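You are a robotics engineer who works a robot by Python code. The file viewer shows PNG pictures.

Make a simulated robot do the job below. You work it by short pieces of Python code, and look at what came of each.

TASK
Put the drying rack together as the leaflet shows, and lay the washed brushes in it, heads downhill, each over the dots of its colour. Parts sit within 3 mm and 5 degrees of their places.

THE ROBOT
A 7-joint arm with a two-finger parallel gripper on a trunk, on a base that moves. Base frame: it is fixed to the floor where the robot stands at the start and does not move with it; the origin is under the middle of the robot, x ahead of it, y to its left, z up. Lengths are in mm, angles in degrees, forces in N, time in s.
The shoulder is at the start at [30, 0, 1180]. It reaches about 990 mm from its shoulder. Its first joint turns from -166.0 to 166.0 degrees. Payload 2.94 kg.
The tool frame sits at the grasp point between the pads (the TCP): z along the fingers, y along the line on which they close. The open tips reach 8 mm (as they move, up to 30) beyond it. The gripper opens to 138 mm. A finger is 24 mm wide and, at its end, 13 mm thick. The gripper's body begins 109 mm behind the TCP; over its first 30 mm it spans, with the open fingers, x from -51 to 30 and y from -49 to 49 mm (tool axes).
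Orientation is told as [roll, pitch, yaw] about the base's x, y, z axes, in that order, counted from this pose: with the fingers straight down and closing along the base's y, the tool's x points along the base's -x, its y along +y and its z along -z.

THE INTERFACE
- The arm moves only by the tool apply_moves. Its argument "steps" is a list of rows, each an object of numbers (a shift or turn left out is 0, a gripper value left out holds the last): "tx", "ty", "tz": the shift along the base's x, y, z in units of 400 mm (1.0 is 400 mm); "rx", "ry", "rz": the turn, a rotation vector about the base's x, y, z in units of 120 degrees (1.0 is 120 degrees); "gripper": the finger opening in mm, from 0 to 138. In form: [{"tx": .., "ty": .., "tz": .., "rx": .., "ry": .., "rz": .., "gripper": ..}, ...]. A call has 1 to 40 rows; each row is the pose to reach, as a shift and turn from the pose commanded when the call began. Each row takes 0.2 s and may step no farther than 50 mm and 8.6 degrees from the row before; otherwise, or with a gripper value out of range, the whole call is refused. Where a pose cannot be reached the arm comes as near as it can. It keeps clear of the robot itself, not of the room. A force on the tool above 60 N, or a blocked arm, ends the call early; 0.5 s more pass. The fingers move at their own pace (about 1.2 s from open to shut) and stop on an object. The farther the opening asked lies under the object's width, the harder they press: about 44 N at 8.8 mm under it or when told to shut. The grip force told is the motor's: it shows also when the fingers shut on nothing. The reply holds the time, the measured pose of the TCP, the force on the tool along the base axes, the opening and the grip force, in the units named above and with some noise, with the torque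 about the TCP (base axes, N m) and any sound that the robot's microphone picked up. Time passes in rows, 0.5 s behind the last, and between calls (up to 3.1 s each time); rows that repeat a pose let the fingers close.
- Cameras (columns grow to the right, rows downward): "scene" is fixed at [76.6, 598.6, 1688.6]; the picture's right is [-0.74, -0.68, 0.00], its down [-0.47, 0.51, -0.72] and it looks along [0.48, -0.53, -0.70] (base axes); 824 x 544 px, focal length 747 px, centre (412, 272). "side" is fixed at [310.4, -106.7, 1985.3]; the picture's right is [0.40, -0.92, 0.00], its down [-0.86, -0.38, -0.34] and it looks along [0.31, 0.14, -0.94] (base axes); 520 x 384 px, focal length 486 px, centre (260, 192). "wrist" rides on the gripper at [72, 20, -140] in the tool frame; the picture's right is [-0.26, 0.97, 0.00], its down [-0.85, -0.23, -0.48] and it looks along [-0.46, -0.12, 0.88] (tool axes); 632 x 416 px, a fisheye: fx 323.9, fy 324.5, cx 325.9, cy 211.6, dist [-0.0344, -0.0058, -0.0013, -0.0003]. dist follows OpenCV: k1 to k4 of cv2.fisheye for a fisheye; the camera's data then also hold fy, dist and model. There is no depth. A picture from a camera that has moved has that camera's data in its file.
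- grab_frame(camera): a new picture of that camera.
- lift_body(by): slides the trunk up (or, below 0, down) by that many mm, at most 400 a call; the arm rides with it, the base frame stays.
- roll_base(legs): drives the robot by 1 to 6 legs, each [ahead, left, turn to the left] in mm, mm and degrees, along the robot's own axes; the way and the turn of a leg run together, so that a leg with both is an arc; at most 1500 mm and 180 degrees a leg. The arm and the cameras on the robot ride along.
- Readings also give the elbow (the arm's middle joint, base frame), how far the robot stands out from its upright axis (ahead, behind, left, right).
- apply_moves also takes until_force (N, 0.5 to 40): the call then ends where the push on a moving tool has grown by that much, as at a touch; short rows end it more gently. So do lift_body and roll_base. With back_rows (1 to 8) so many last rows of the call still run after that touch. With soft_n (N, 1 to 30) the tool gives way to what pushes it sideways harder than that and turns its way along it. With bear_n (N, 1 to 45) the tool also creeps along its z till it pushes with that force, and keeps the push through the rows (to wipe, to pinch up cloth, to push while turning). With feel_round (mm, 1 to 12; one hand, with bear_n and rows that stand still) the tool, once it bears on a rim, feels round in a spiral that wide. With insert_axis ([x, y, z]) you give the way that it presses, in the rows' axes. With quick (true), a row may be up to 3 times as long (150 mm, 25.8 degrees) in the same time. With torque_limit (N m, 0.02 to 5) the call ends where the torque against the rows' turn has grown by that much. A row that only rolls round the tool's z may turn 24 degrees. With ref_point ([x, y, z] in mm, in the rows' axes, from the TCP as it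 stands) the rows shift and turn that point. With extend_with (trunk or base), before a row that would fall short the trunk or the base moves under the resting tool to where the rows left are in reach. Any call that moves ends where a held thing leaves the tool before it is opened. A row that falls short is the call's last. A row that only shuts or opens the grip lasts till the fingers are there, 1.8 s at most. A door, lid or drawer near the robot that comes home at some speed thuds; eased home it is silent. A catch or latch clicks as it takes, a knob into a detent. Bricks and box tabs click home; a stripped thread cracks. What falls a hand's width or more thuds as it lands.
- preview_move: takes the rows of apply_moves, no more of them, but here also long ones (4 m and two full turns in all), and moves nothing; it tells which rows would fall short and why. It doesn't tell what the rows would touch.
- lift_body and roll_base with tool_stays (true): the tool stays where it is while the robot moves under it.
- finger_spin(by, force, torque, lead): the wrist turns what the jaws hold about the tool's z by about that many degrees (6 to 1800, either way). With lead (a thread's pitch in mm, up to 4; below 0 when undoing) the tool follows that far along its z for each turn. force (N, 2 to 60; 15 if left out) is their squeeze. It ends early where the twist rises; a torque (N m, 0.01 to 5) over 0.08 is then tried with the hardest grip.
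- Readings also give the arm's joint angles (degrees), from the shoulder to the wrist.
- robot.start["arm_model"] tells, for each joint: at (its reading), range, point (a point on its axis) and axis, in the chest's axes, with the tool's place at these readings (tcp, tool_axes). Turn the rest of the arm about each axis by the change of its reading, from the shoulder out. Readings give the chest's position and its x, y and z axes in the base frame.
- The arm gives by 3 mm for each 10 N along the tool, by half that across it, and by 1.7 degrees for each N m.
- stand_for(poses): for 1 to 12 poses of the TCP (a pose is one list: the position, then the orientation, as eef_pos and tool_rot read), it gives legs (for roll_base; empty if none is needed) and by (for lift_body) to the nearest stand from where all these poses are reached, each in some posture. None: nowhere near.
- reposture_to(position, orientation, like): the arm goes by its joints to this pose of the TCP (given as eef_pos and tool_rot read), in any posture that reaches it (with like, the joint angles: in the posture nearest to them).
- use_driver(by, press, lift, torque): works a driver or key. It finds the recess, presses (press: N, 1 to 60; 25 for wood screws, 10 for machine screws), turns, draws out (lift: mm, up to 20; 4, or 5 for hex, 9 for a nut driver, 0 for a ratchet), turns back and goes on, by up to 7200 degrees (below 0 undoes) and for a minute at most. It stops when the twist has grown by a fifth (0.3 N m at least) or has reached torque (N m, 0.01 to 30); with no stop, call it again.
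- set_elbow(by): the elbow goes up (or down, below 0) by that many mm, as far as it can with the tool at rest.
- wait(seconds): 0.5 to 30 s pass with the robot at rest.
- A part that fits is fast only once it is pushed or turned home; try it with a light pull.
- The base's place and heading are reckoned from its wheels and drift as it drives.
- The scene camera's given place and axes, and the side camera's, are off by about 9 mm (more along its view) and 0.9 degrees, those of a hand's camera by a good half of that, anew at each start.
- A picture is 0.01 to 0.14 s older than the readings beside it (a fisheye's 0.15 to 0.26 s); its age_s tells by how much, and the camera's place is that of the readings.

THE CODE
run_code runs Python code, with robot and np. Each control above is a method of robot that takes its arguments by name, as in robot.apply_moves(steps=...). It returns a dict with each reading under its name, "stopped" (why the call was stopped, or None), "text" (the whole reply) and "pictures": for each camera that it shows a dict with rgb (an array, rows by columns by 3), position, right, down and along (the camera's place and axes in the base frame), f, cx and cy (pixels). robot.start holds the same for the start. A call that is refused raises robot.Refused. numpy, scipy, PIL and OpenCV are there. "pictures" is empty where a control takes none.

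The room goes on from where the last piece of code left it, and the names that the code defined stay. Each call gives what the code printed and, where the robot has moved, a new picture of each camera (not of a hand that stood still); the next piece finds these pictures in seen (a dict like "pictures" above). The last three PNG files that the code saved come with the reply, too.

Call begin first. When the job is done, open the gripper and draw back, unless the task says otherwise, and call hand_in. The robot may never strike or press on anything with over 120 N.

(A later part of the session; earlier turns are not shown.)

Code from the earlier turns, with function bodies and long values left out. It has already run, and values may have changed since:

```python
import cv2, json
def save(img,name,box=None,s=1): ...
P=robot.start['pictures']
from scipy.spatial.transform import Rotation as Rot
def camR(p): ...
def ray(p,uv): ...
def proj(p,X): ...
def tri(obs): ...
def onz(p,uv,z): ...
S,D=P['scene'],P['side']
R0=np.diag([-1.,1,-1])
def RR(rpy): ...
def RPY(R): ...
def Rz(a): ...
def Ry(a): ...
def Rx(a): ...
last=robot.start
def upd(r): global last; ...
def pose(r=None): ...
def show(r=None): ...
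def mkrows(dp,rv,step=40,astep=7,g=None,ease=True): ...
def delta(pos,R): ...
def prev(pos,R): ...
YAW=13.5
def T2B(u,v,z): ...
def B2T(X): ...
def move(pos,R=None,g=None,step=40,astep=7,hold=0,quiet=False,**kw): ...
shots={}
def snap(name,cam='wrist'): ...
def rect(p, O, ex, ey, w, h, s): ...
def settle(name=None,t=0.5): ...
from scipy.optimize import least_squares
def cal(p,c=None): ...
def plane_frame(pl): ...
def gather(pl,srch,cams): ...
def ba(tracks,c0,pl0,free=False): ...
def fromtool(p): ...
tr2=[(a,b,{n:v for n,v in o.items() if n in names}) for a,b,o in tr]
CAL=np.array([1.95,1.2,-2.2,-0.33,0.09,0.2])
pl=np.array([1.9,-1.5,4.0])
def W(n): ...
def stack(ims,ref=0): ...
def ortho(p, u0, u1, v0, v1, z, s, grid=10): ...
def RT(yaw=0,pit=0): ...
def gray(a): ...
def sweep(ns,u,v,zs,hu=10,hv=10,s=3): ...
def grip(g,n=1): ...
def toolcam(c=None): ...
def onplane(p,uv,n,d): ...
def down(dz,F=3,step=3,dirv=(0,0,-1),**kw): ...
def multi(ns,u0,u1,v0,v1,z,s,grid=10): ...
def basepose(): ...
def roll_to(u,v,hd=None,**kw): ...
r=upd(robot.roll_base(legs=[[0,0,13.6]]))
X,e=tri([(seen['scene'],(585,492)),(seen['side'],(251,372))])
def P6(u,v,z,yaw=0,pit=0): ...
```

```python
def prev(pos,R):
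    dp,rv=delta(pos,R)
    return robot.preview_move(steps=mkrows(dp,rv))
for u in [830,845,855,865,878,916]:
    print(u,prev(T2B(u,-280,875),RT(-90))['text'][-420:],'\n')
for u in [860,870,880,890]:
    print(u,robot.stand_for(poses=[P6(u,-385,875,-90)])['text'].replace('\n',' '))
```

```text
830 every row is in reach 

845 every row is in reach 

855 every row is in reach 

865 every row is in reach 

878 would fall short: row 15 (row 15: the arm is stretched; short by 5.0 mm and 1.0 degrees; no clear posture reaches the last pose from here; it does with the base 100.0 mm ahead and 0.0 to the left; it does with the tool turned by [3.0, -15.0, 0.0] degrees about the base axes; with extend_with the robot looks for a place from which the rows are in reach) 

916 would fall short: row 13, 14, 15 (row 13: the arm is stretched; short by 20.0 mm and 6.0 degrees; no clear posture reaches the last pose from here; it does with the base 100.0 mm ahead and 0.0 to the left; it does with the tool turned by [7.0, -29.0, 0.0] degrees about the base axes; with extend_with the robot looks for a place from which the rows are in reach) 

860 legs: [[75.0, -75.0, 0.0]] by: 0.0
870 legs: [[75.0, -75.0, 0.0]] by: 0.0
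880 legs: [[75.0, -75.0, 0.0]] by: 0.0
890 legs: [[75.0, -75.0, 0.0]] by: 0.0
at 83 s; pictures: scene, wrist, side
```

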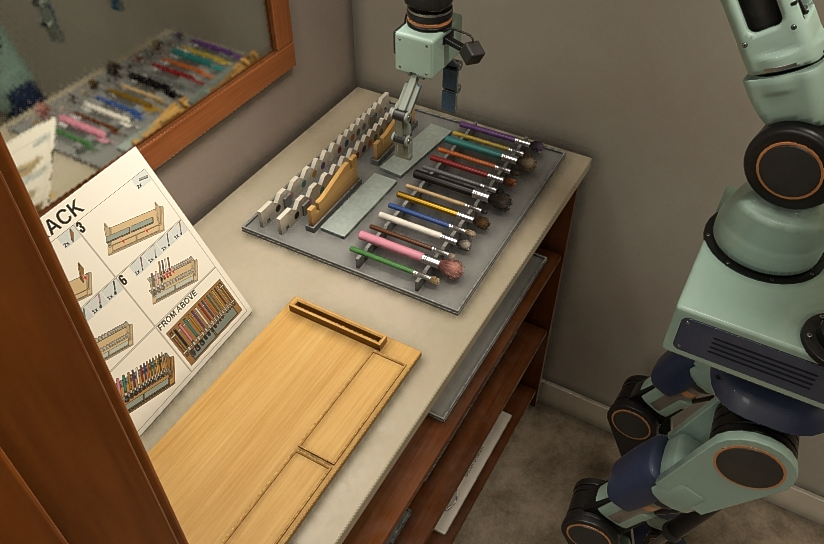

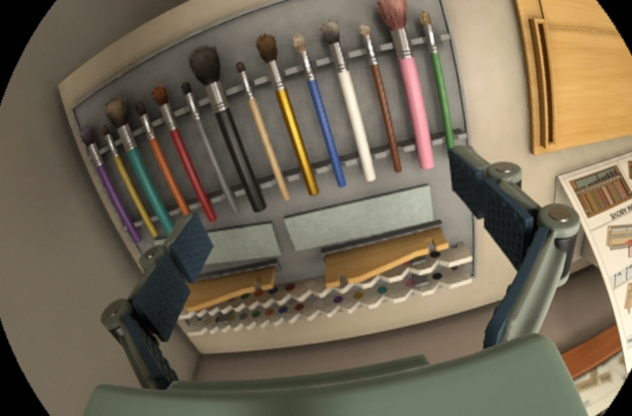

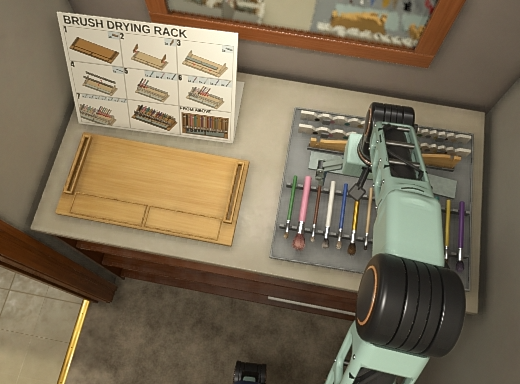

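```python
roll_to(196,-335)
for n,(p,yw,pit) in {'S0':((840,-280,965),-90,0),'S1':((845,-400,965),-90,0),'S2':((860,-490,965),-90,0)}.items():
    t=prev(T2B(*p),RT(yw,pit))['text']
    if t!='every row is in reach': print(n,t); continue
    move(T2B(*p),RT(yw,pit),step=35); settle(n)
save(np.vstack([shots[n]['rgb'] for n in ['S0','S1']]),'a.png',None,1.6)
```

```text
[270.0, -277.7, 13.0] [ 197.71 -333.06    0.  ] None [590.0, 283.0, 283.0, 283.0]
t 87.7 pos [881.4, -75.4, 965.1] rot [0.0, 0.2, -76.7] F [-0.1, -0.2, 0.7] T [0.01, 0.04, -0.02] grip 137.5 0.1 q [-11.4, 50.5, -10.5, 70.5, 9.6, 59.9, 89.7] stop None
t 89.9 pos [914.5, -193.1, 963.4] rot [0.1, -0.2, -76.7] F [0.2, -0.5, -0.3] T [0.01, 0.02, 0.0] grip 137.5 0.1 q [-0.4, 51.4, -11.1, 68.8, 9.8, 60.4, 78.4] stop None
t 91.8 pos [953.3, -275.5, 966.6] rot [-0.1, 0.1, -76.5] F [0.5, -0.8, -1.0] T [0.01, 0.03, 0.02] grip 137.5 0.0 q [8.2, 57.7, -11.1, 56.2, 10.3, 67.0, 71.4] stop None
at 92 s; pictures: scene, wrist, side, a.png
```

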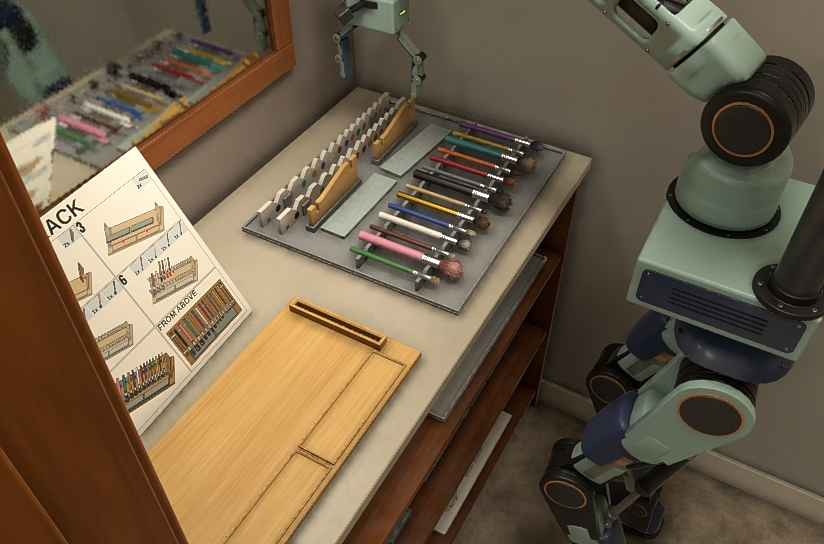

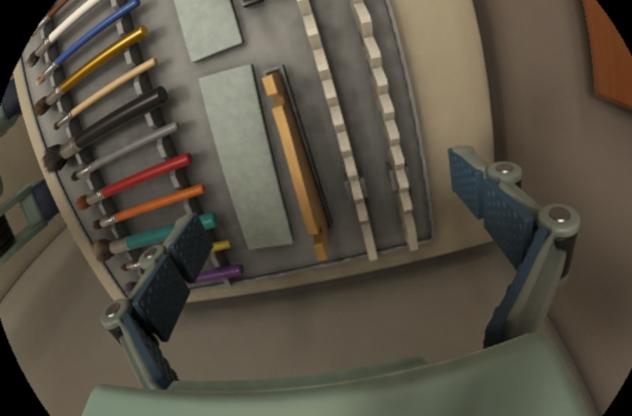

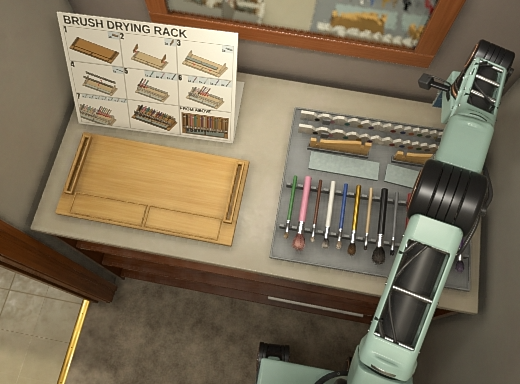

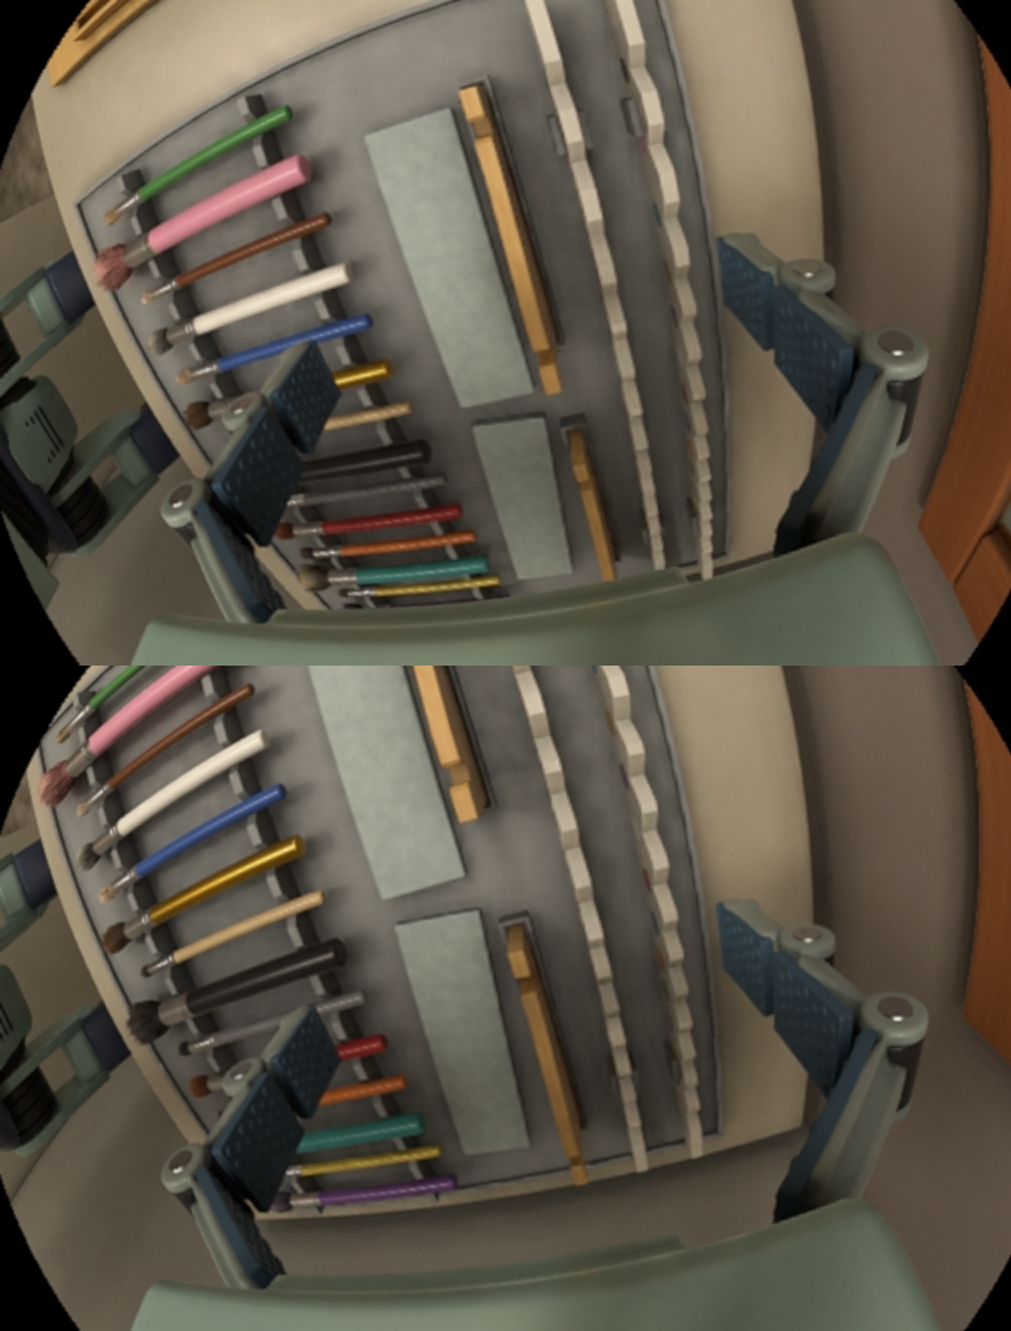

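```python
def front(p,u,v0,v1,z0,z1,s,grid=10):
    o=T2B(0,0,0)
    im=rect(p,T2B(u,v1,z1),-(T2B(0,1,0)-o),np.array([0,0,-1.]),v1-v0,z1-z0,s).copy()
    if grid:
        for z in range(int(np.ceil(z0/grid))*grid,int(z1)+1,grid):
            y=int(round((z1-z)*s)); cv2.line(im,(0,y),(8,y),(0,255,255),1); cv2.putText(im,str(z),(10,y+4),0,0.4,(0,255,255),1)
        for v in range(int(np.ceil(v0/grid))*grid,int(v1)+1,grid):
            x=int(round((v1-v)*s)); cv2.line(im,(x,0),(x,8),(0,255,255),1); cv2.putText(im,str(v),(x-12,20),0,0.4,(0,255,255),1)
    return im
for n,(p,yw,pit) in {'S3':((800,-500,945),0,-25),'S4':((800,-400,945),0,-25),'S5':((800,-290,945),0,-25)}.items():
    t=prev(T2B(*p),RT(yw,pit))['text']
    if t!='every row is in reach': print(n,t); continue
    if n=='S3': move(T2B(800,-480,990),RT(0,-10),g=100)
    move(T2B(*p),RT(yw,pit),step=35); settle(n)
save(np.hstack([ortho(W('S0'),820,940,-380,-150,880,5),ortho(W('S2'),820,940,-620,-410,880,5)[:,:10]]),'a.png')
save(ortho(W('S2'),820,940,-640,-400,880,5),'b.png')
save(np.vstack([front(W('S5'),837,-380,-180,820,930,6),front(W('S3'),837,-605,-405,820,930,6)]),'c.png')
```

```text
t 95.6 pos [887.9, -279.7, 989.9] rot [0.0, -10.0, 13.7] F [1.3, -0.1, -0.3] T [0.0, 0.03, 0.01] grip 99.8 0.0 q [22.1, 38.0, 10.0, 89.9, -5.1, 42.9, -11.8] stop None
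t 97.2 pos [895.3, -299.6, 944.7] rot [-0.1, -24.9, 13.6] F [1.0, -0.1, 1.2] T [-0.03, -0.01, -0.01] grip 99.8 0.0 q [31.3, 38.4, 15.4, 104.3, -2.3, 15.0, -19.5] stop None
t 99.1 pos [870.9, -203.1, 945.0] rot [0.1, -25.4, 13.6] F [-0.5, 0.6, -0.5] T [-0.01, -0.02, 0.0] grip 99.8 0.1 q [13.7, 34.7, 7.3, 110.3, -1.1, 10.1, -8.0] stop None
t 101.0 pos [845.1, -95.3, 944.2] rot [-0.1, -24.8, 13.2] F [0.8, 0.4, -0.1] T [0.02, 0.0, -0.02] grip 99.8 0.1 q [-10.5, 34.7, -5.3, 110.3, 0.7, 10.4, 6.1] stop None
at 102 s; pictures: scene, wrist, side, a.png, b.png, c.png
```

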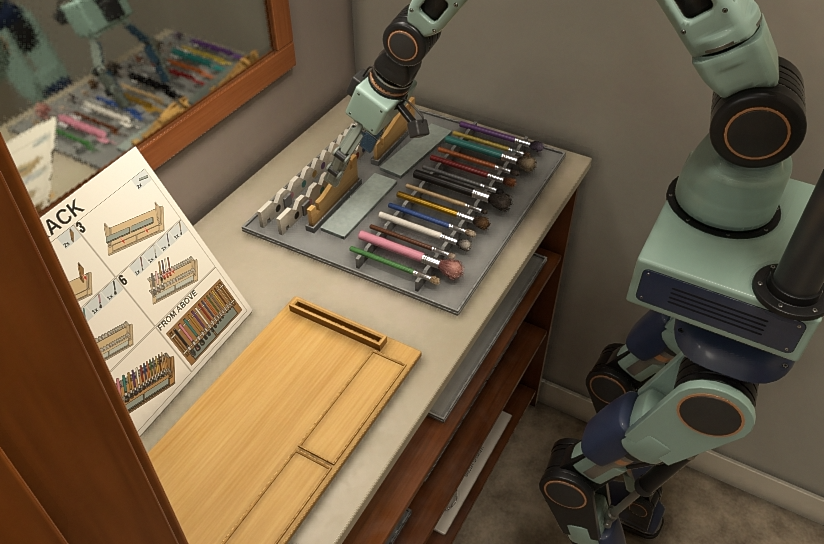

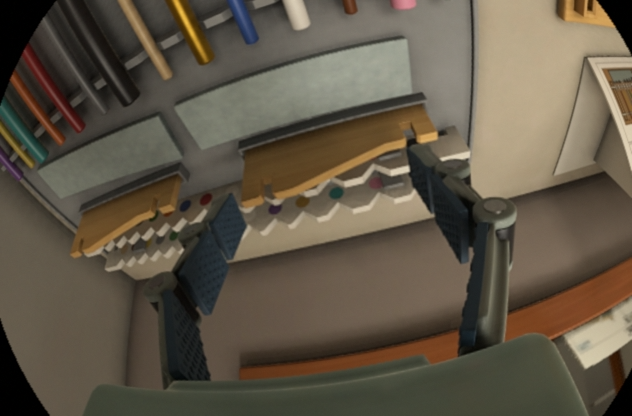

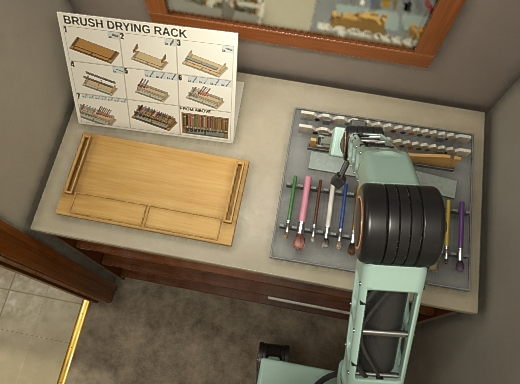

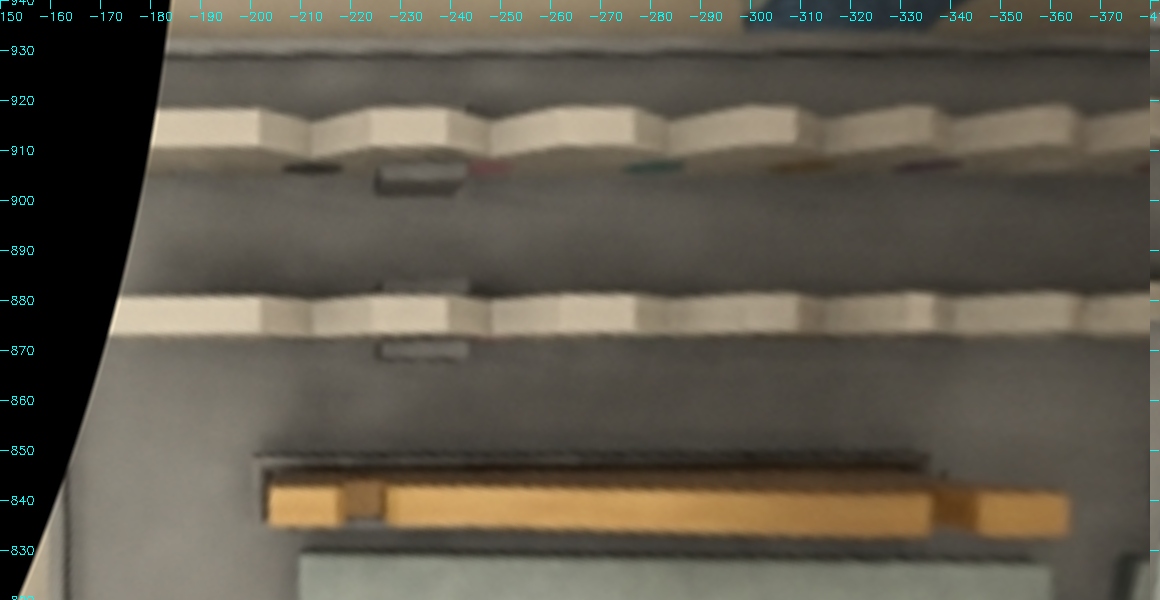

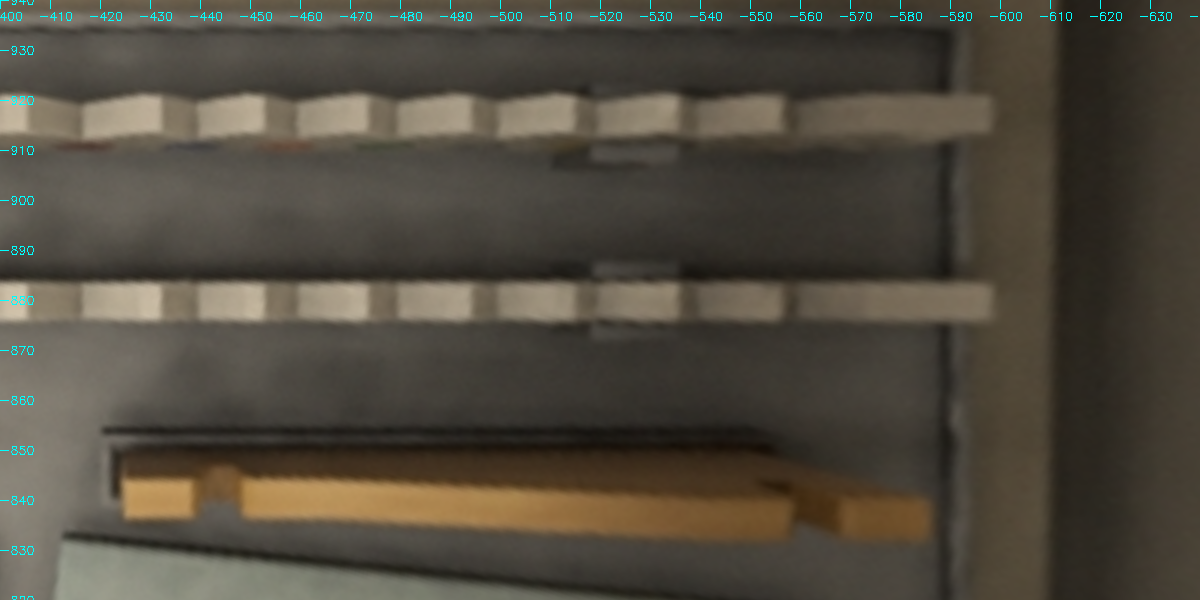

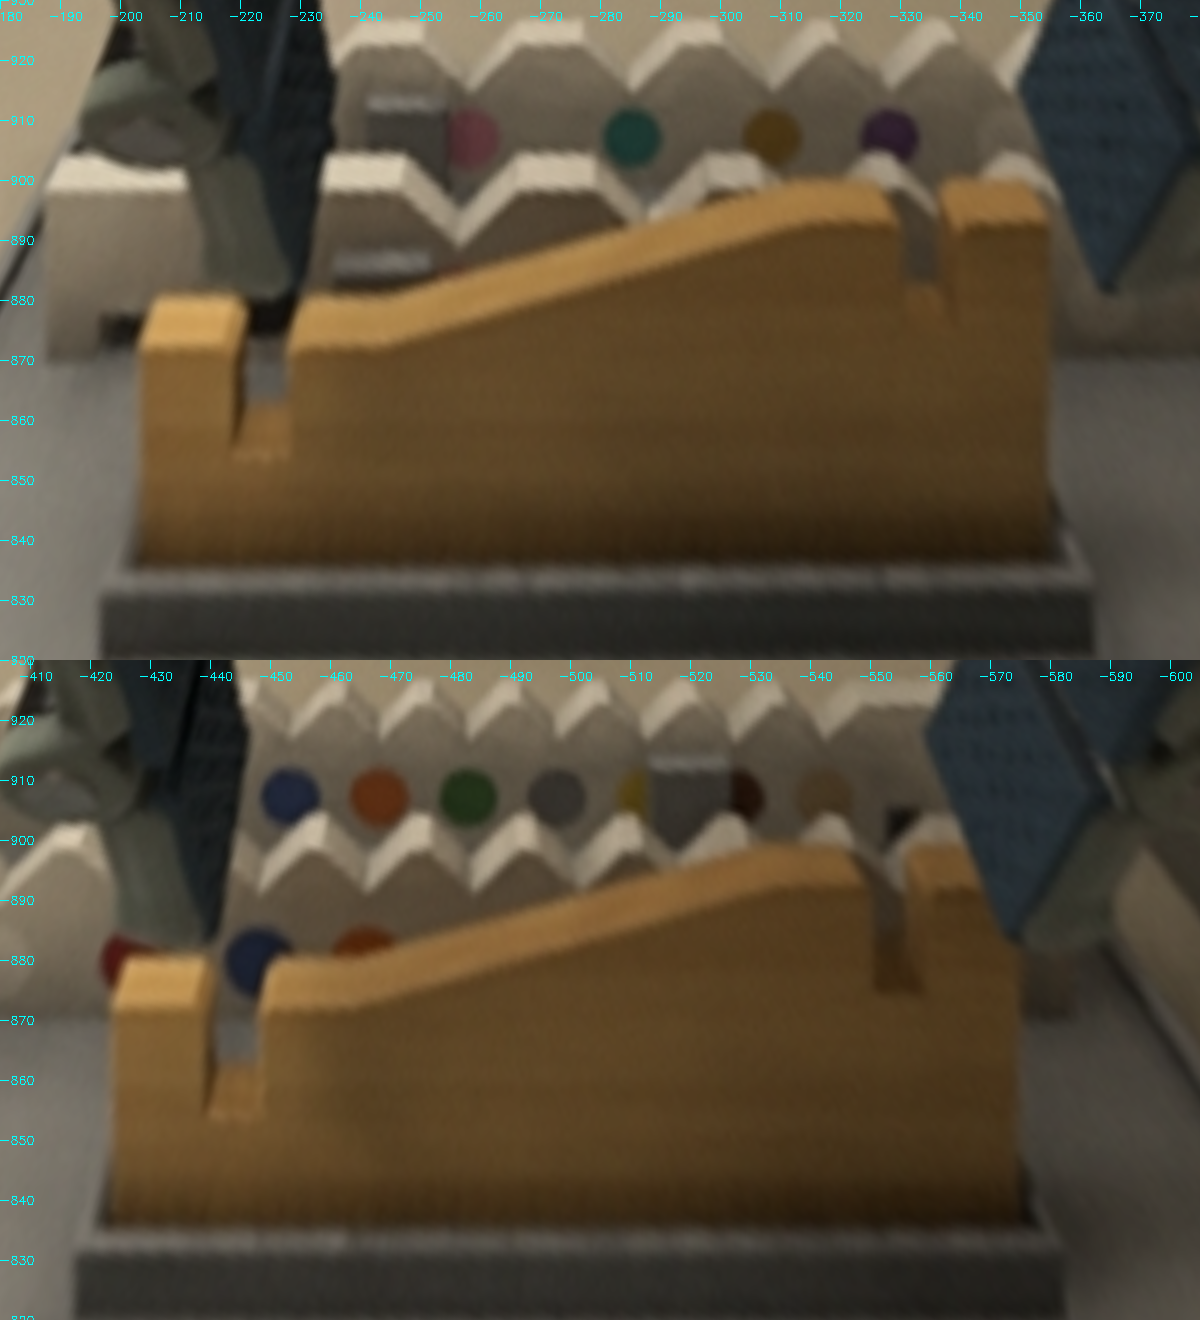

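```python
for n,(p,yw,pit) in {'C0':((800,-300,945),0,0),'C1':((800,-330,945),45,0),'C2':((800,-320,945),90,0),'C3':((790,-400,1010),90,0),'C4':((800,-400,1010),0,0),'C5':((790,-400,1010),-90,0),'C6':((800,-300,945),-90,0),'C7':((800,-300,945),-45,0)}.items():
    t=prev(T2B(*p),RT(yw,pit))['text']
    if t!='every row is in reach': print(n,t); continue
    move(T2B(*p),RT(yw,pit),step=35,astep=8,g=138); settle(n)
ims=[ortho(W(n),760,845,-410,-190,832,3,20) for n in ['C%d'%i for i in range(8)]+['S0','S5']]
save(np.vstack([np.hstack(ims[i:i+2]) for i in range(0,10,2)]),'a.png')
```

```text
t 103.0 pos [847.5, -102.0, 944.8] rot [-0.3, 0.0, 13.8] F [-0.5, 0.5, -0.8] T [0.03, 0.04, 0.03] grip 137.4 0.0 q [-4.5, 45.5, -0.7, 82.9, 0.4, 51.5, 3.2] stop None
t 105.6 pos [855.9, -135.7, 945.7] rot [0.2, 0.3, 58.2] F [0.2, -0.4, 0.7] T [-0.02, 0.0, -0.04] grip 137.4 0.1 q [5.6, 45.8, 9.7, 83.0, -8.9, 52.2, -38.5] stop None
t 107.9 pos [851.9, -124.7, 944.2] rot [0.0, -0.1, 103.6] F [-0.1, -0.3, 0.1] T [0.04, 0.02, 0.01] grip 137.4 0.1 q [11.2, 47.0, 20.1, 83.4, -18.3, 52.8, -76.3] stop None
t 110.1 pos [862.1, -204.2, 1009.7] rot [-0.2, -0.2, 103.8] F [0.7, 0.3, -0.1] T [0.0, -0.01, 0.04] grip 137.4 0.1 q [20.5, 40.8, 21.6, 83.1, -16.1, 59.1, -86.2] stop None
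t 113.6 pos [870.2, -201.5, 1011.0] rot [0.1, -0.1, 13.2] F [-0.5, -0.8, -0.6] T [-0.02, 0.04, -0.02] grip 137.4 0.1 q [6.8, 40.4, 1.1, 80.4, -0.7, 59.2, -5.7] stop None
t 117.4 pos [862.8, -204.4, 1011.1] rot [-0.1, 0.3, -76.5] F [0.1, 0.0, 0.4] T [0.01, -0.02, 0.0] grip 137.4 0.0 q [-6.0, 40.5, -18.9, 82.5, 14.6, 59.4, 73.5] stop None
t 119.5 pos [847.2, -105.4, 944.3] rot [0.1, -0.1, -76.5] F [0.2, -0.1, 1.3] T [0.0, -0.06, -0.01] grip 137.4 0.1 q [-15.3, 46.6, -17.3, 83.4, 15.7, 52.3, 83.0] stop None
t 122.0 pos [847.3, -106.5, 945.7] rot [0.1, -0.2, -31.6] F [0.2, 0.7, 0.1] T [0.02, 0.02, -0.03] grip 137.4 0.1 q [-8.3, 45.5, -7.0, 83.4, 6.4, 51.3, 44.2] stop None
at 122 s; pictures: scene, wrist, side, a.png
```

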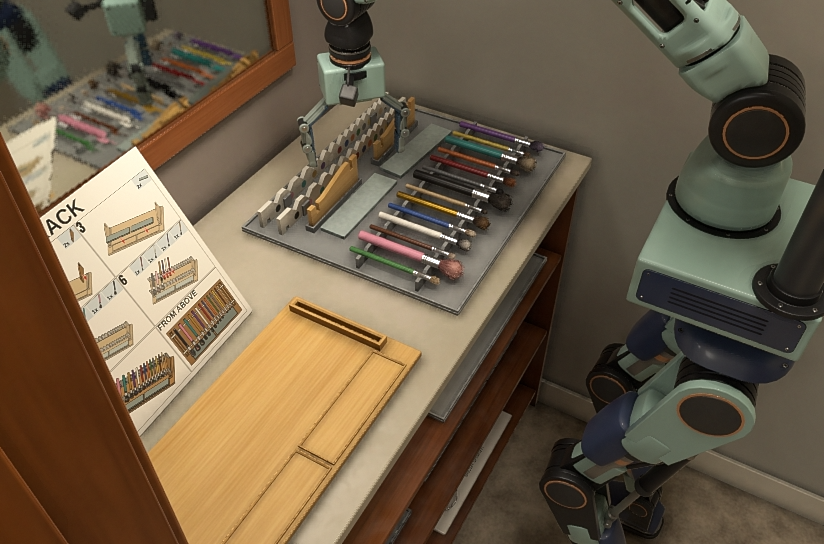

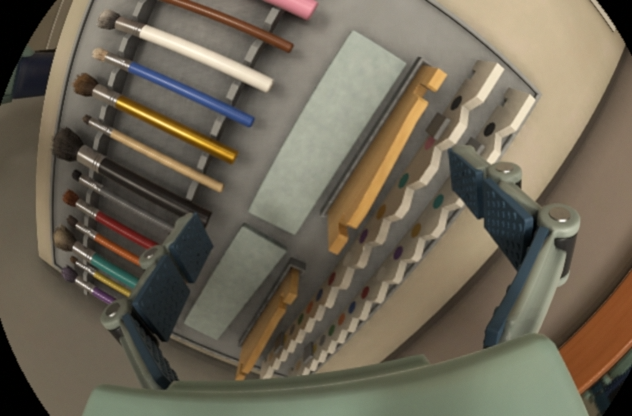

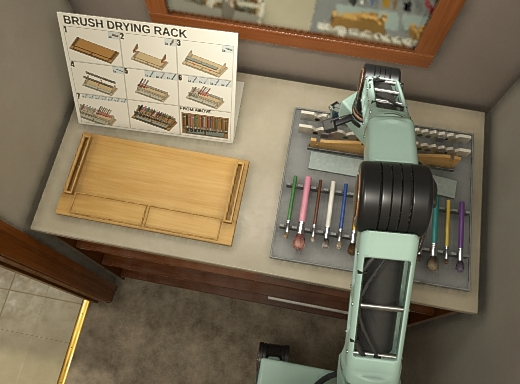

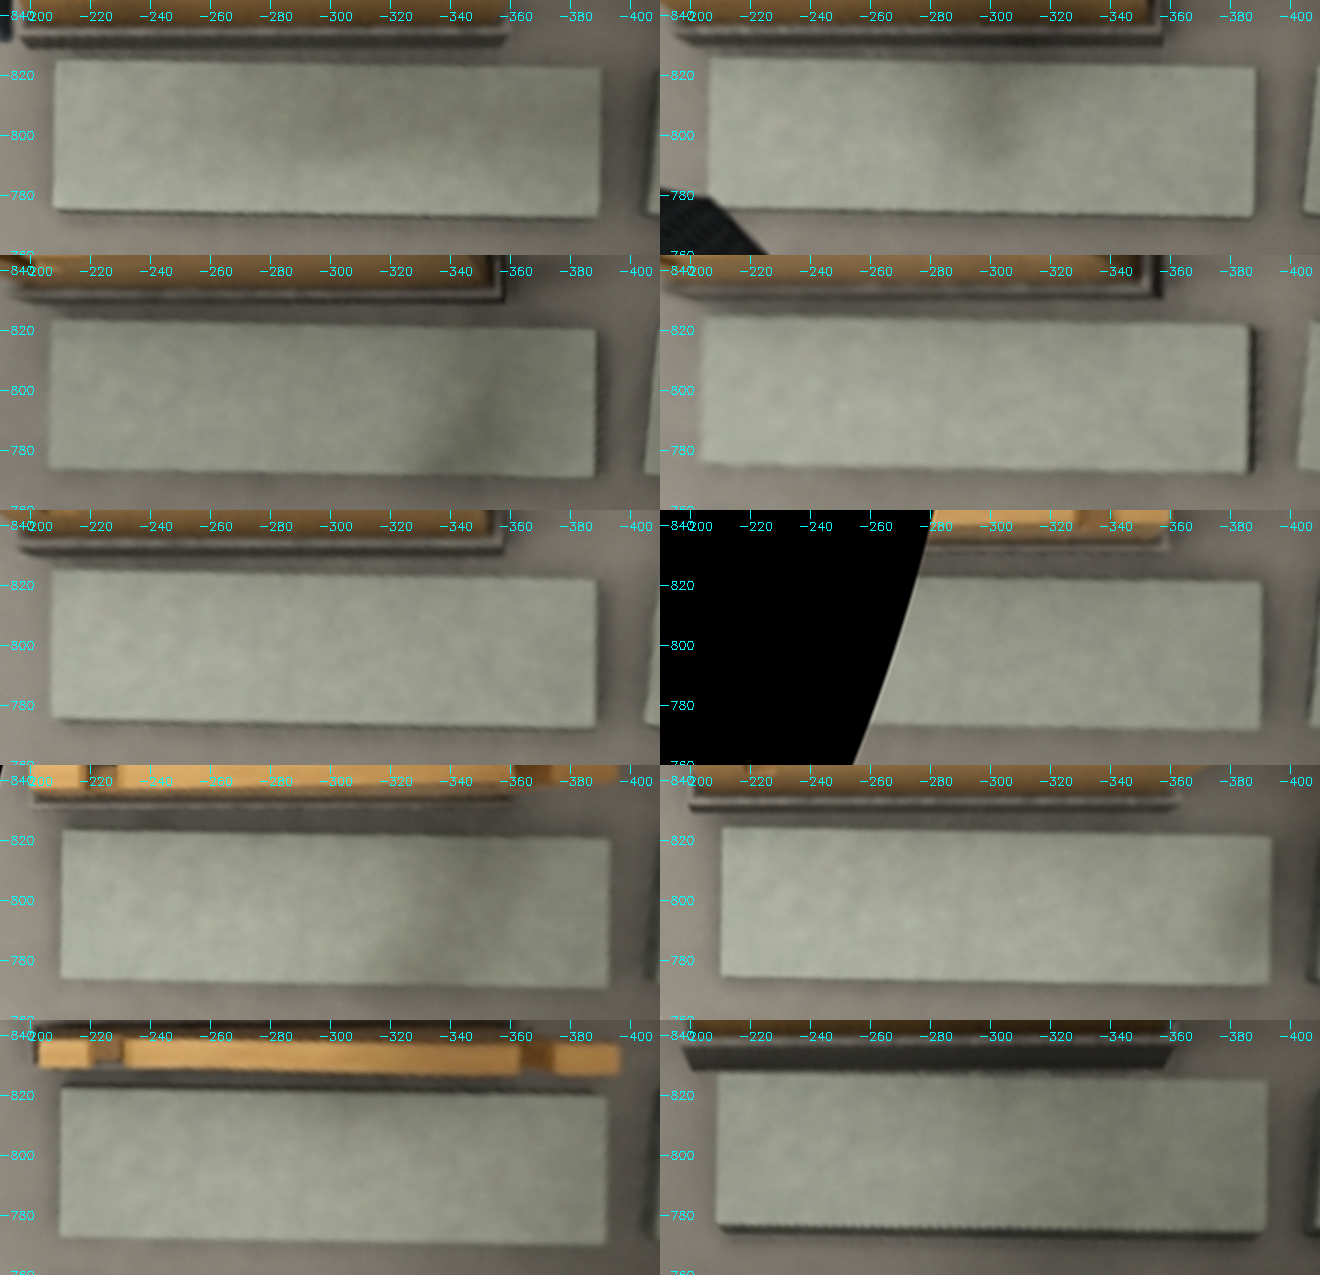

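```python
from scipy.ndimage import map_coordinates, gaussian_filter1d
def sample(p,X,ch=None):
    uv=proj(p,X); im=p['rgb'].astype(np.float32)
    out=np.stack([map_coordinates(im[...,c],[uv[...,1],uv[...,0]],order=3,cval=np.nan,mode='constant') for c in range(3)],-1)
    return out
def TBv(X):
    X=np.asarray(X,float); return X@Rz(YAW).T+0
def edgefit(p,A,B,z,srch=5,sign=1,feat=lambda c:c[...,1]*2-c[...,0]*0.5-c[...,2]*0.5,n=24,t0=.08,t1=.92):
    # A,B table coords (u,v); normal = left of A->B ; finds strongest rise(sign) along normal; returns line point pair
    A=np.array(A,float);B=np.array(B,float);d=(B-A)/np.linalg.norm(B-A);nn=np.array([-d[1],d[0]])
    ts=np.linspace(t0,t1,n); ss=np.arange(-srch,srch,0.1)
    Q=A+ts[:,None,None]*(B-A)+ss[None,:,None]*nn
    X=TBv(np.concatenate([Q,np.full(Q.shape[:2]+(1,),z)],-1))
    f=feat(sample(p,X)); g=gaussian_filter1d(f,5,axis=1,order=1)*sign
    ok=~np.isnan(g).any(1); g=np.nan_to_num(g)
    off=ss[g.argmax(1)]; st=g.max(1); ok&=st>0.3*np.median(st[ok]) if ok.any() else ok
    if ok.sum()<5: return None
    c=np.array([0,np.median(off[ok])])
    for thr in(2,1,.6):
        m=ok&(abs(off-np.polyval(c,ts))<thr)
        if m.sum()<4: return None
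        c=np.polyfit(ts[m],off[m],1)
    return A+nn*c[1],B+nn*(c[0]+c[1]),m.sum()
def isect(l1,l2):
    a,b=l1[:2];c,d=l2[:2]; t=np.linalg.solve(np.array([b-a,c-d]).T,c-a); return a+t[0]*(b-a)
def quad(p,C,z,srch=5,sign=1,**kw):
    # C counter-clockwise in (u,v): inside is to the left
    L=[edgefit(p,C[i],C[(i+1)%4],z,srch,sign,**kw) for i in range(4)]
    return [isect(L[i-1],L[i]) if L[i-1] is not None and L[i] is not None else None for i in range(4)]
C1=[(773,-390),(822,-391),(824,-209),(775,-208)]
padobs={}
for n in ['C%d'%i for i in range(8) if i!=5]+['S0','S5','S4']:
    q=quad(W(n),C1,834); print(n,np.array([c if c is not None else (np.nan,np.nan) for c in q]).ravel())
    padobs[n]=[proj(W(n),T2B(*c,834)) if c is not None else None for c in q]
```

```text
C0 [ 772.15 -388.94  821.53 -389.37  824.29 -208.83  775.01 -208.35]
C1 [ 772.43 -387.77  821.76 -388.38  825.23 -207.88  775.83 -207.3 ]
C2 [ 770.92 -388.31  819.74 -388.64  823.08 -208.47  773.99 -207.99]
C3 [ 772.36 -386.48  821.24 -387.14  824.51 -205.81  775.4  -205.32]
C4 [ 772.14 -388.44  821.21 -388.71  824.45 -208.53  775.28 -207.9 ]
C6 [ 771.14 -391.38  820.43 -391.93  823.16 -210.98  774.1  -210.43]
C7 [ 771.27 -391.79  820.73 -392.64  823.82 -211.04  774.45 -210.43]
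S0 [ 770.58 -390.66  820.   -391.1   822.5  -210.39  773.27 -209.98]
S5 [ 773.42 -391.03  823.31 -391.3   826.71 -210.    775.74 -209.16]
S4 [ 774.03 -389.69  823.85 -390.19  827.82 -208.8   777.   -208.08]
at 122 s; pictures: none, as the robot has not moved
```

```python
Ln=['L%d'%i for i in range(1,10)]; Pn=list(padobs)
tr3=tr2[::2]
idx={n:[k for k,t in enumerate(tr3) if n in t[2]] for n in Ln}
uvL={n:np.array([tr3[k][2][n] for k in idx[n]]) for n in Ln}
tips=[((12,-69.1,8),(194,213)),((-12,-69.1,8),(213,247)),((12,69.1,8),(449,150))]
sym=[((265,180),(370.5,153)),((290.5,173),(343,160)),((303,170.5),(329.5,163.5))]
def fit(src,wt=1):
    base={n:src(shots[n]) for n in Ln+Pn}; N=len(base)
    def f(x):
        c=x[:6];Op,ex,ey=plane_frame(x[6:9]); pu,pv,pt,pL,pW,pz=x[9:15]; pert=x[15:15+6*N].reshape(-1,6); ab=x[15+6*N:].reshape(-1,2)
        X=Op+ab[:,:1]*ex+ab[:,1:]*ey; out=[]
        Cn=TBv(np.array([[-pW/2,-pL/2,0],[pW/2,-pL/2,0],[pW/2,pL/2,0],[-pW/2,pL/2,0]])@Rz(pt).T+[pu,pv,pz])
        for i,n in enumerate(base):
            p=cal(cal(base[n],c),pert[i])
            if n in Ln: out.append((proj(p,X[idx[n]])-uvL[n]).ravel()/0.25)
            else: out.append((proj(p,Cn)-np.array(padobs[n])).ravel()/0.3)
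        out.append((pert/np.array([.5,.5,.5,.1,.1,.1])).ravel())
        T=toolcam(c)
        out.append(wt*np.array([onplane(T,a,[1,0,0],12)[1]+onplane(T,b,[1,0,0],12)[1] for a,b in sym])/1.0)
        out.append(c/np.array([3,3,5,.4,.4,.4]))
        return np.concatenate(out)
    x0=np.r_[CAL,pl,798,-299,-1,180,49,835,np.zeros(6*N),np.array([t[:2] for t in tr3]).ravel()]
    r=least_squares(f,x0,loss='soft_l1',max_nfev=15)
    J=r.jac; sd=np.sqrt(np.diag(np.linalg.pinv(J.T@J)))
    print(r.cost,r.x[:15],'\n sd',sd[:15]); pert=r.x[15:15+6*N].reshape(-1,6); print(pert.std(0))
    T=toolcam(r.x[:6]); print([onplane(T,uv,[0,1,0],X[1]) for X,uv in tips[:2]],[onplane(T,a,[1,0,0],12) for a in sym[1]])
    return r.x
xa=fit(fromtool); xb=fit(lambda p:p)
```

```text
151.66105150122146 [   2.22    1.58   -1.45   -0.13   -0.1     0.46    1.86   -1.17    3.08  797.84 -299.29   -1.22  179.36   48.93  835.  ] 
 sd [0.36 0.59 1.01 0.07 0.1  0.15 0.09 0.11 1.33 0.35 0.34 0.18 0.72 0.23 1.42]
[0.15 0.21 0.31 0.19 0.11 0.08]
[array([ 12.71, -69.1 ,   4.21]), array([-11.7 , -69.1 ,   5.88])] [array([ 12.  , -14.48,  24.66]), array([12.  , 15.5 , 23.16])]
161.04695088805903 [   2.35    1.83   -2.11   -0.23   -0.04    0.46    2.03   -1.21    3.38  798.1  -299.35   -1.26  179.33   48.89  834.89] 
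 sd [0.38 0.61 0.95 0.08 0.1  0.16 0.1  0.11 1.33 0.36 0.4  0.18 0.79 0.25 1.44]
[0.15 0.18 0.39 0.17 0.15 0.08]
[array([ 12.27, -69.1 ,   3.82]), array([-12.22, -69.1 ,   5.47])] [array([ 12.  , -14.05,  23.03]), array([12.  , 15.79, 21.57])]
at 122 s; pictures: none, as the robot has not moved
```

```python
CAL=xa[:6].copy(); TC=toolcam()
def err(pos,R):
    dp,rv=delta(pos,R); return B2T(dp),B2T(rv)
def goto(pos,R,g=None,tol=0.35,atol=0.15,n=4,**kw):
    r=move(pos,R,g,quiet=True,**kw)
    for i in range(n):
        if r['stopped']: break
        dp,rv=delta(pos,R)
        if np.linalg.norm(dp)<tol and np.linalg.norm(rv)<atol: break
        r=move(pos,R,None,quiet=True,hold=1)
    print('at',B2T(pose()[0]),'err',*err(pos,R),'F',B2T(last['contact_force']),'g',last['grip_width'],last['gripper_force'],last['stopped'] or '')
    return r
move(T2B(830,-400,975),RT(-90),g=26)
goto(T2B(840,-499.5,930),RT(-90)); settle('h')
def mark(im,u1,v1,s,u,v,c=(255,0,0)):
    x=int(round((v1-v)*s));y=int(round((u1-u)*s)); cv2.line(im,(x,0),(x,im.shape[0]),c,1); cv2.line(im,(0,y),(im.shape[1],y),c,1); return im
t=B2T(pose()[0])
save(np.vstack([mark(ortho(W('h'),820,860,-590,-410,z,7),860,-410,7,t[0],t[1]) for z in (874,894)]),'a.png')
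```

```text
t 124.5 pos [900.2, -194.9, 975.3] rot [0.0, 0.3, -76.6] F [0.0, -0.7, 0.1] T [-0.03, 0.02, 0.0] grip 26.3 0.3 q [-4.5, 49.1, -17.6, 72.8, 15.4, 60.4, 74.7] stop None
at [ 840.46 -499.3   929.4 ] err [-0.46 -0.2   0.6 ] [ 0.4 -0.1 -0.2] F [-0.78  0.19  0.3 ] g 26.3 0.3
at 129 s; pictures: scene, wrist, side, a.png
```

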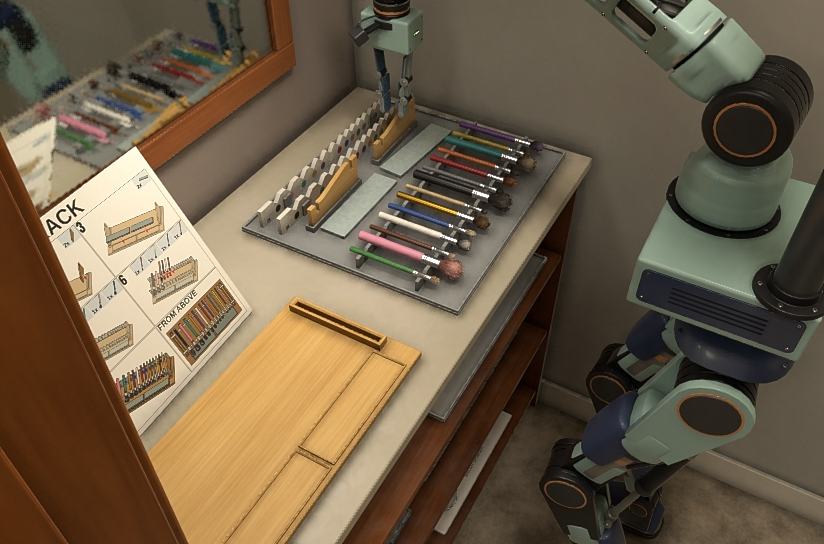

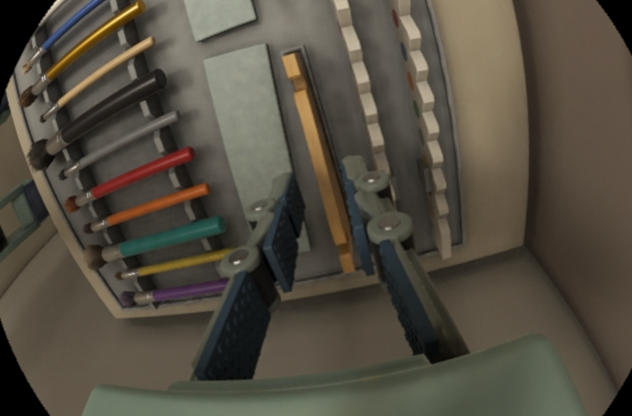

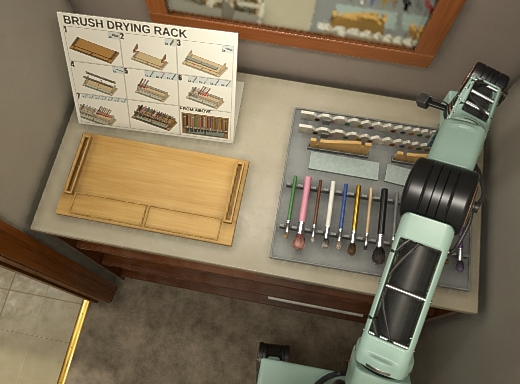

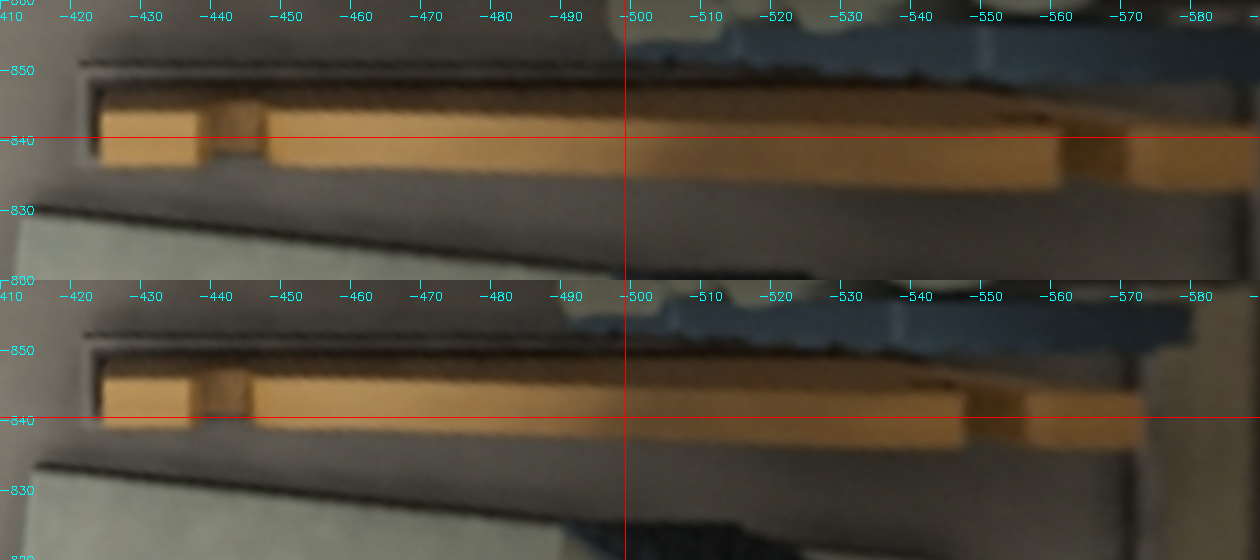

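```python
def rel(du=0,dv=0,dz=0,rot=(0,0,0),g=None,step=40,hold=0,astep=7,quiet=False,**kw):
    rows=mkrows(T2B(du,dv,dz)-T2B(0,0,0),Rz(YAW)@np.array(rot,float),step,astep,g); rows+=[dict(rows[-1])]*hold
    r=upd(robot.apply_moves(steps=rows,**kw))
    if not quiet or r['stopped']: st()
    return r
def st():
    p,R=pose(); rv=Rot.from_matrix(Rz(-YAW)@R@R0).as_euler('zyx',degrees=True)
    print('t',last['time'],'at',B2T(p),'yaw,pit,roll',rv,'F',B2T(last.get('mean force',last['contact_force'])),'T',B2T(last['ft_torque']),'g',last['grip_width'],last['gripper_force'],last['stopped'] or '',[ (k,v) for k,v in last.items() if 'sound' in k or 'hear' in k])
move(T2B(840,-499,888),RT(-90),step=10,until_force=5,quiet=True); st()
for i in range(2):
    move(T2B(840,-499,888),RT(-90),quiet=True,hold=1); st()
grip(12); grip(2); settle('g'); st()
```

```text
t 131.0 at [ 839.04 -499.68  888.1 ] yaw,pit,roll [-90.2  -0.    0.1] F [-0.4  -0.83 -0.1 ] T [ 0.   -0.03 -0.01] g 26.3 0.0  []
t 131.5 at [ 839.89 -497.41  888.5 ] yaw,pit,roll [-90.2  -0.    0.1] F [-0.15  0.24  0.1 ] T [ 0.02 -0.01 -0.02] g 26.3 0.1  []
t 132.0 at [ 838.44 -500.46  887.8 ] yaw,pit,roll [-89.8   0.    0.1] F [-0.22  0.36 -0.3 ] T [-0.01  0.    0.03] g 26.3 0.0  []
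t 133.9 at [ 839.24 -500.55  886.7 ] yaw,pit,roll [-89.7   0.    0.1] F [ 0.06  0.02 -0.47] T [-0.    0.04 -0.03] g 7.9 44.1  []
at 134 s; pictures: scene, wrist, side
```

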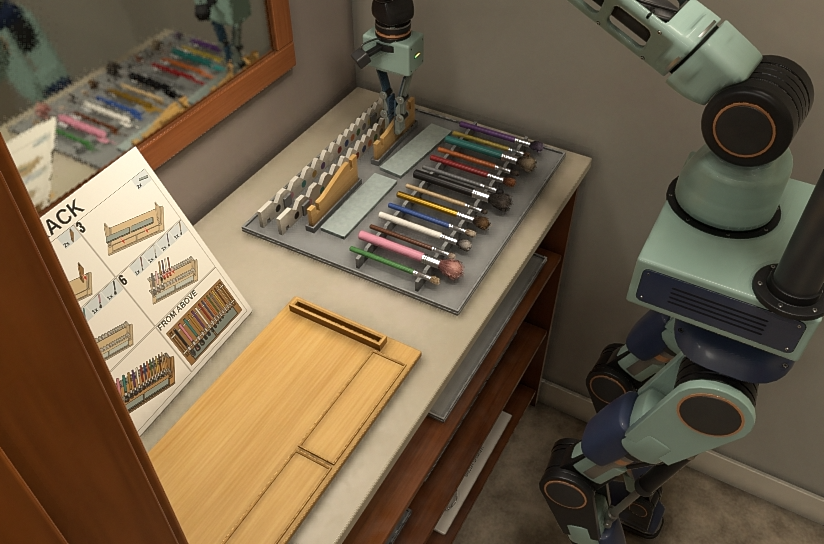

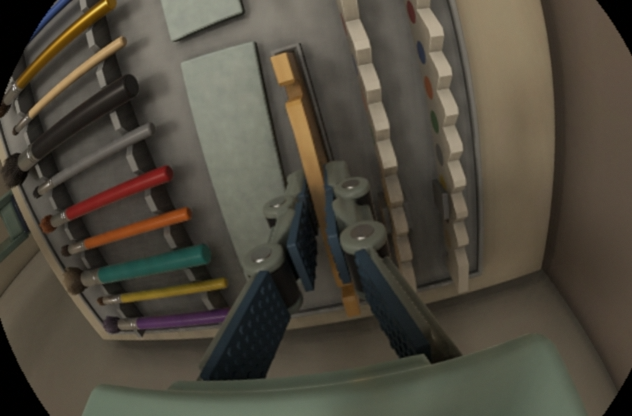

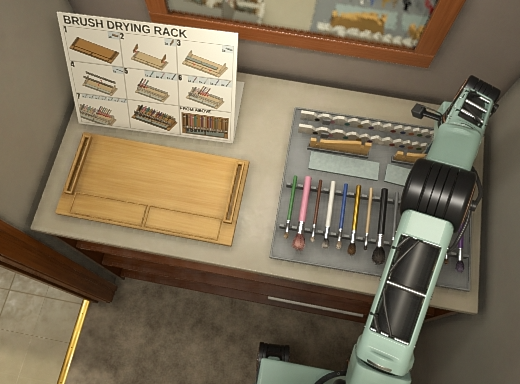

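```python
rel(dz=20,step=4,until_force=8); rel(dz=70,step=25)
settle('h0'); st()
ref=gray(shots['h0']['rgb'])[10:150,60:250]
for i,d in enumerate([0,0,0,0,0.5,0.5,0.5,-0.5,-0.5,-0.5]):
    rel(dv=d,quiet=True); a=B2T(pose()[0]); settle('h'); 
    print(d,a,B2T(pose()[0]),last['tool_rot'],np.array(cv2.phaseCorrelate(ref,gray(shots['h']['rgb'])[10:150,60:250])[0]))
```

```text
t 135.6 at [ 840.25 -500.17  905.5 ] yaw,pit,roll [-89.7   0.    0.1] F [ 0.2  -0.46  0.5 ] T [0.   0.   0.01] g 7.9 44.0  []
t 136.9 at [ 838.92 -500.16  977.6 ] yaw,pit,roll [-89.8   0.    0.1] F [ 0.39  0.32 -0.1 ] T [ 0.02 -0.    0.01] g 7.9 44.0  []
t 137.4 at [ 838.92 -500.16  977.2 ] yaw,pit,roll [-89.8   0.    0.1] F [ 0.1   0.42 -0.84] T [-0.   -0.01  0.  ] g 7.9 44.2  []
0 [ 838.92 -500.16  977.1 ] [ 838.92 -500.16  977.1 ] [0.0, 0.1, -76.3] [-0.08  0.03]
0 [ 838.92 -500.16  977.1 ] [ 838.92 -500.16  977.1 ] [0.0, 0.1, -76.3] [-0.08  0.03]
0 [ 838.92 -500.16  977.1 ] [ 838.92 -500.16  977.1 ] [0.0, 0.1, -76.3] [-0.08  0.02]
0 [ 838.92 -500.16  977.1 ] [ 838.92 -500.16  977.1 ] [0.0, 0.1, -76.3] [-0.06  0.02]
0.5 [ 838.93 -499.24  979.1 ] [ 838.99 -499.46  979.  ] [0.0, 0.1, -76.3] [0.56 1.03]
0.5 [ 838.99 -499.46  978.9 ] [ 838.99 -499.46  978.9 ] [0.0, 0.1, -76.3] [0.5  1.01]
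0.5 [ 838.99 -499.46  978.9 ] [ 838.99 -499.46  978.9 ] [0.0, 0.1, -76.3] [0.53 1.03]
-0.5 [ 838.99 -499.46  978.9 ] [ 838.99 -499.46  978.9 ] [0.0, 0.1, -76.3] [0.52 1.05]
-0.5 [ 838.99 -499.46  978.9 ] [ 838.99 -499.46  978.9 ] [0.0, 0.1, -76.3] [0.55 1.04]
-0.5 [ 839.65 -500.13  978.4 ] [ 839.72 -500.25  978.2 ] [0.0, 0.1, -76.3] [-0.36  0.57]
at 146 s; pictures: scene, wrist, side
```

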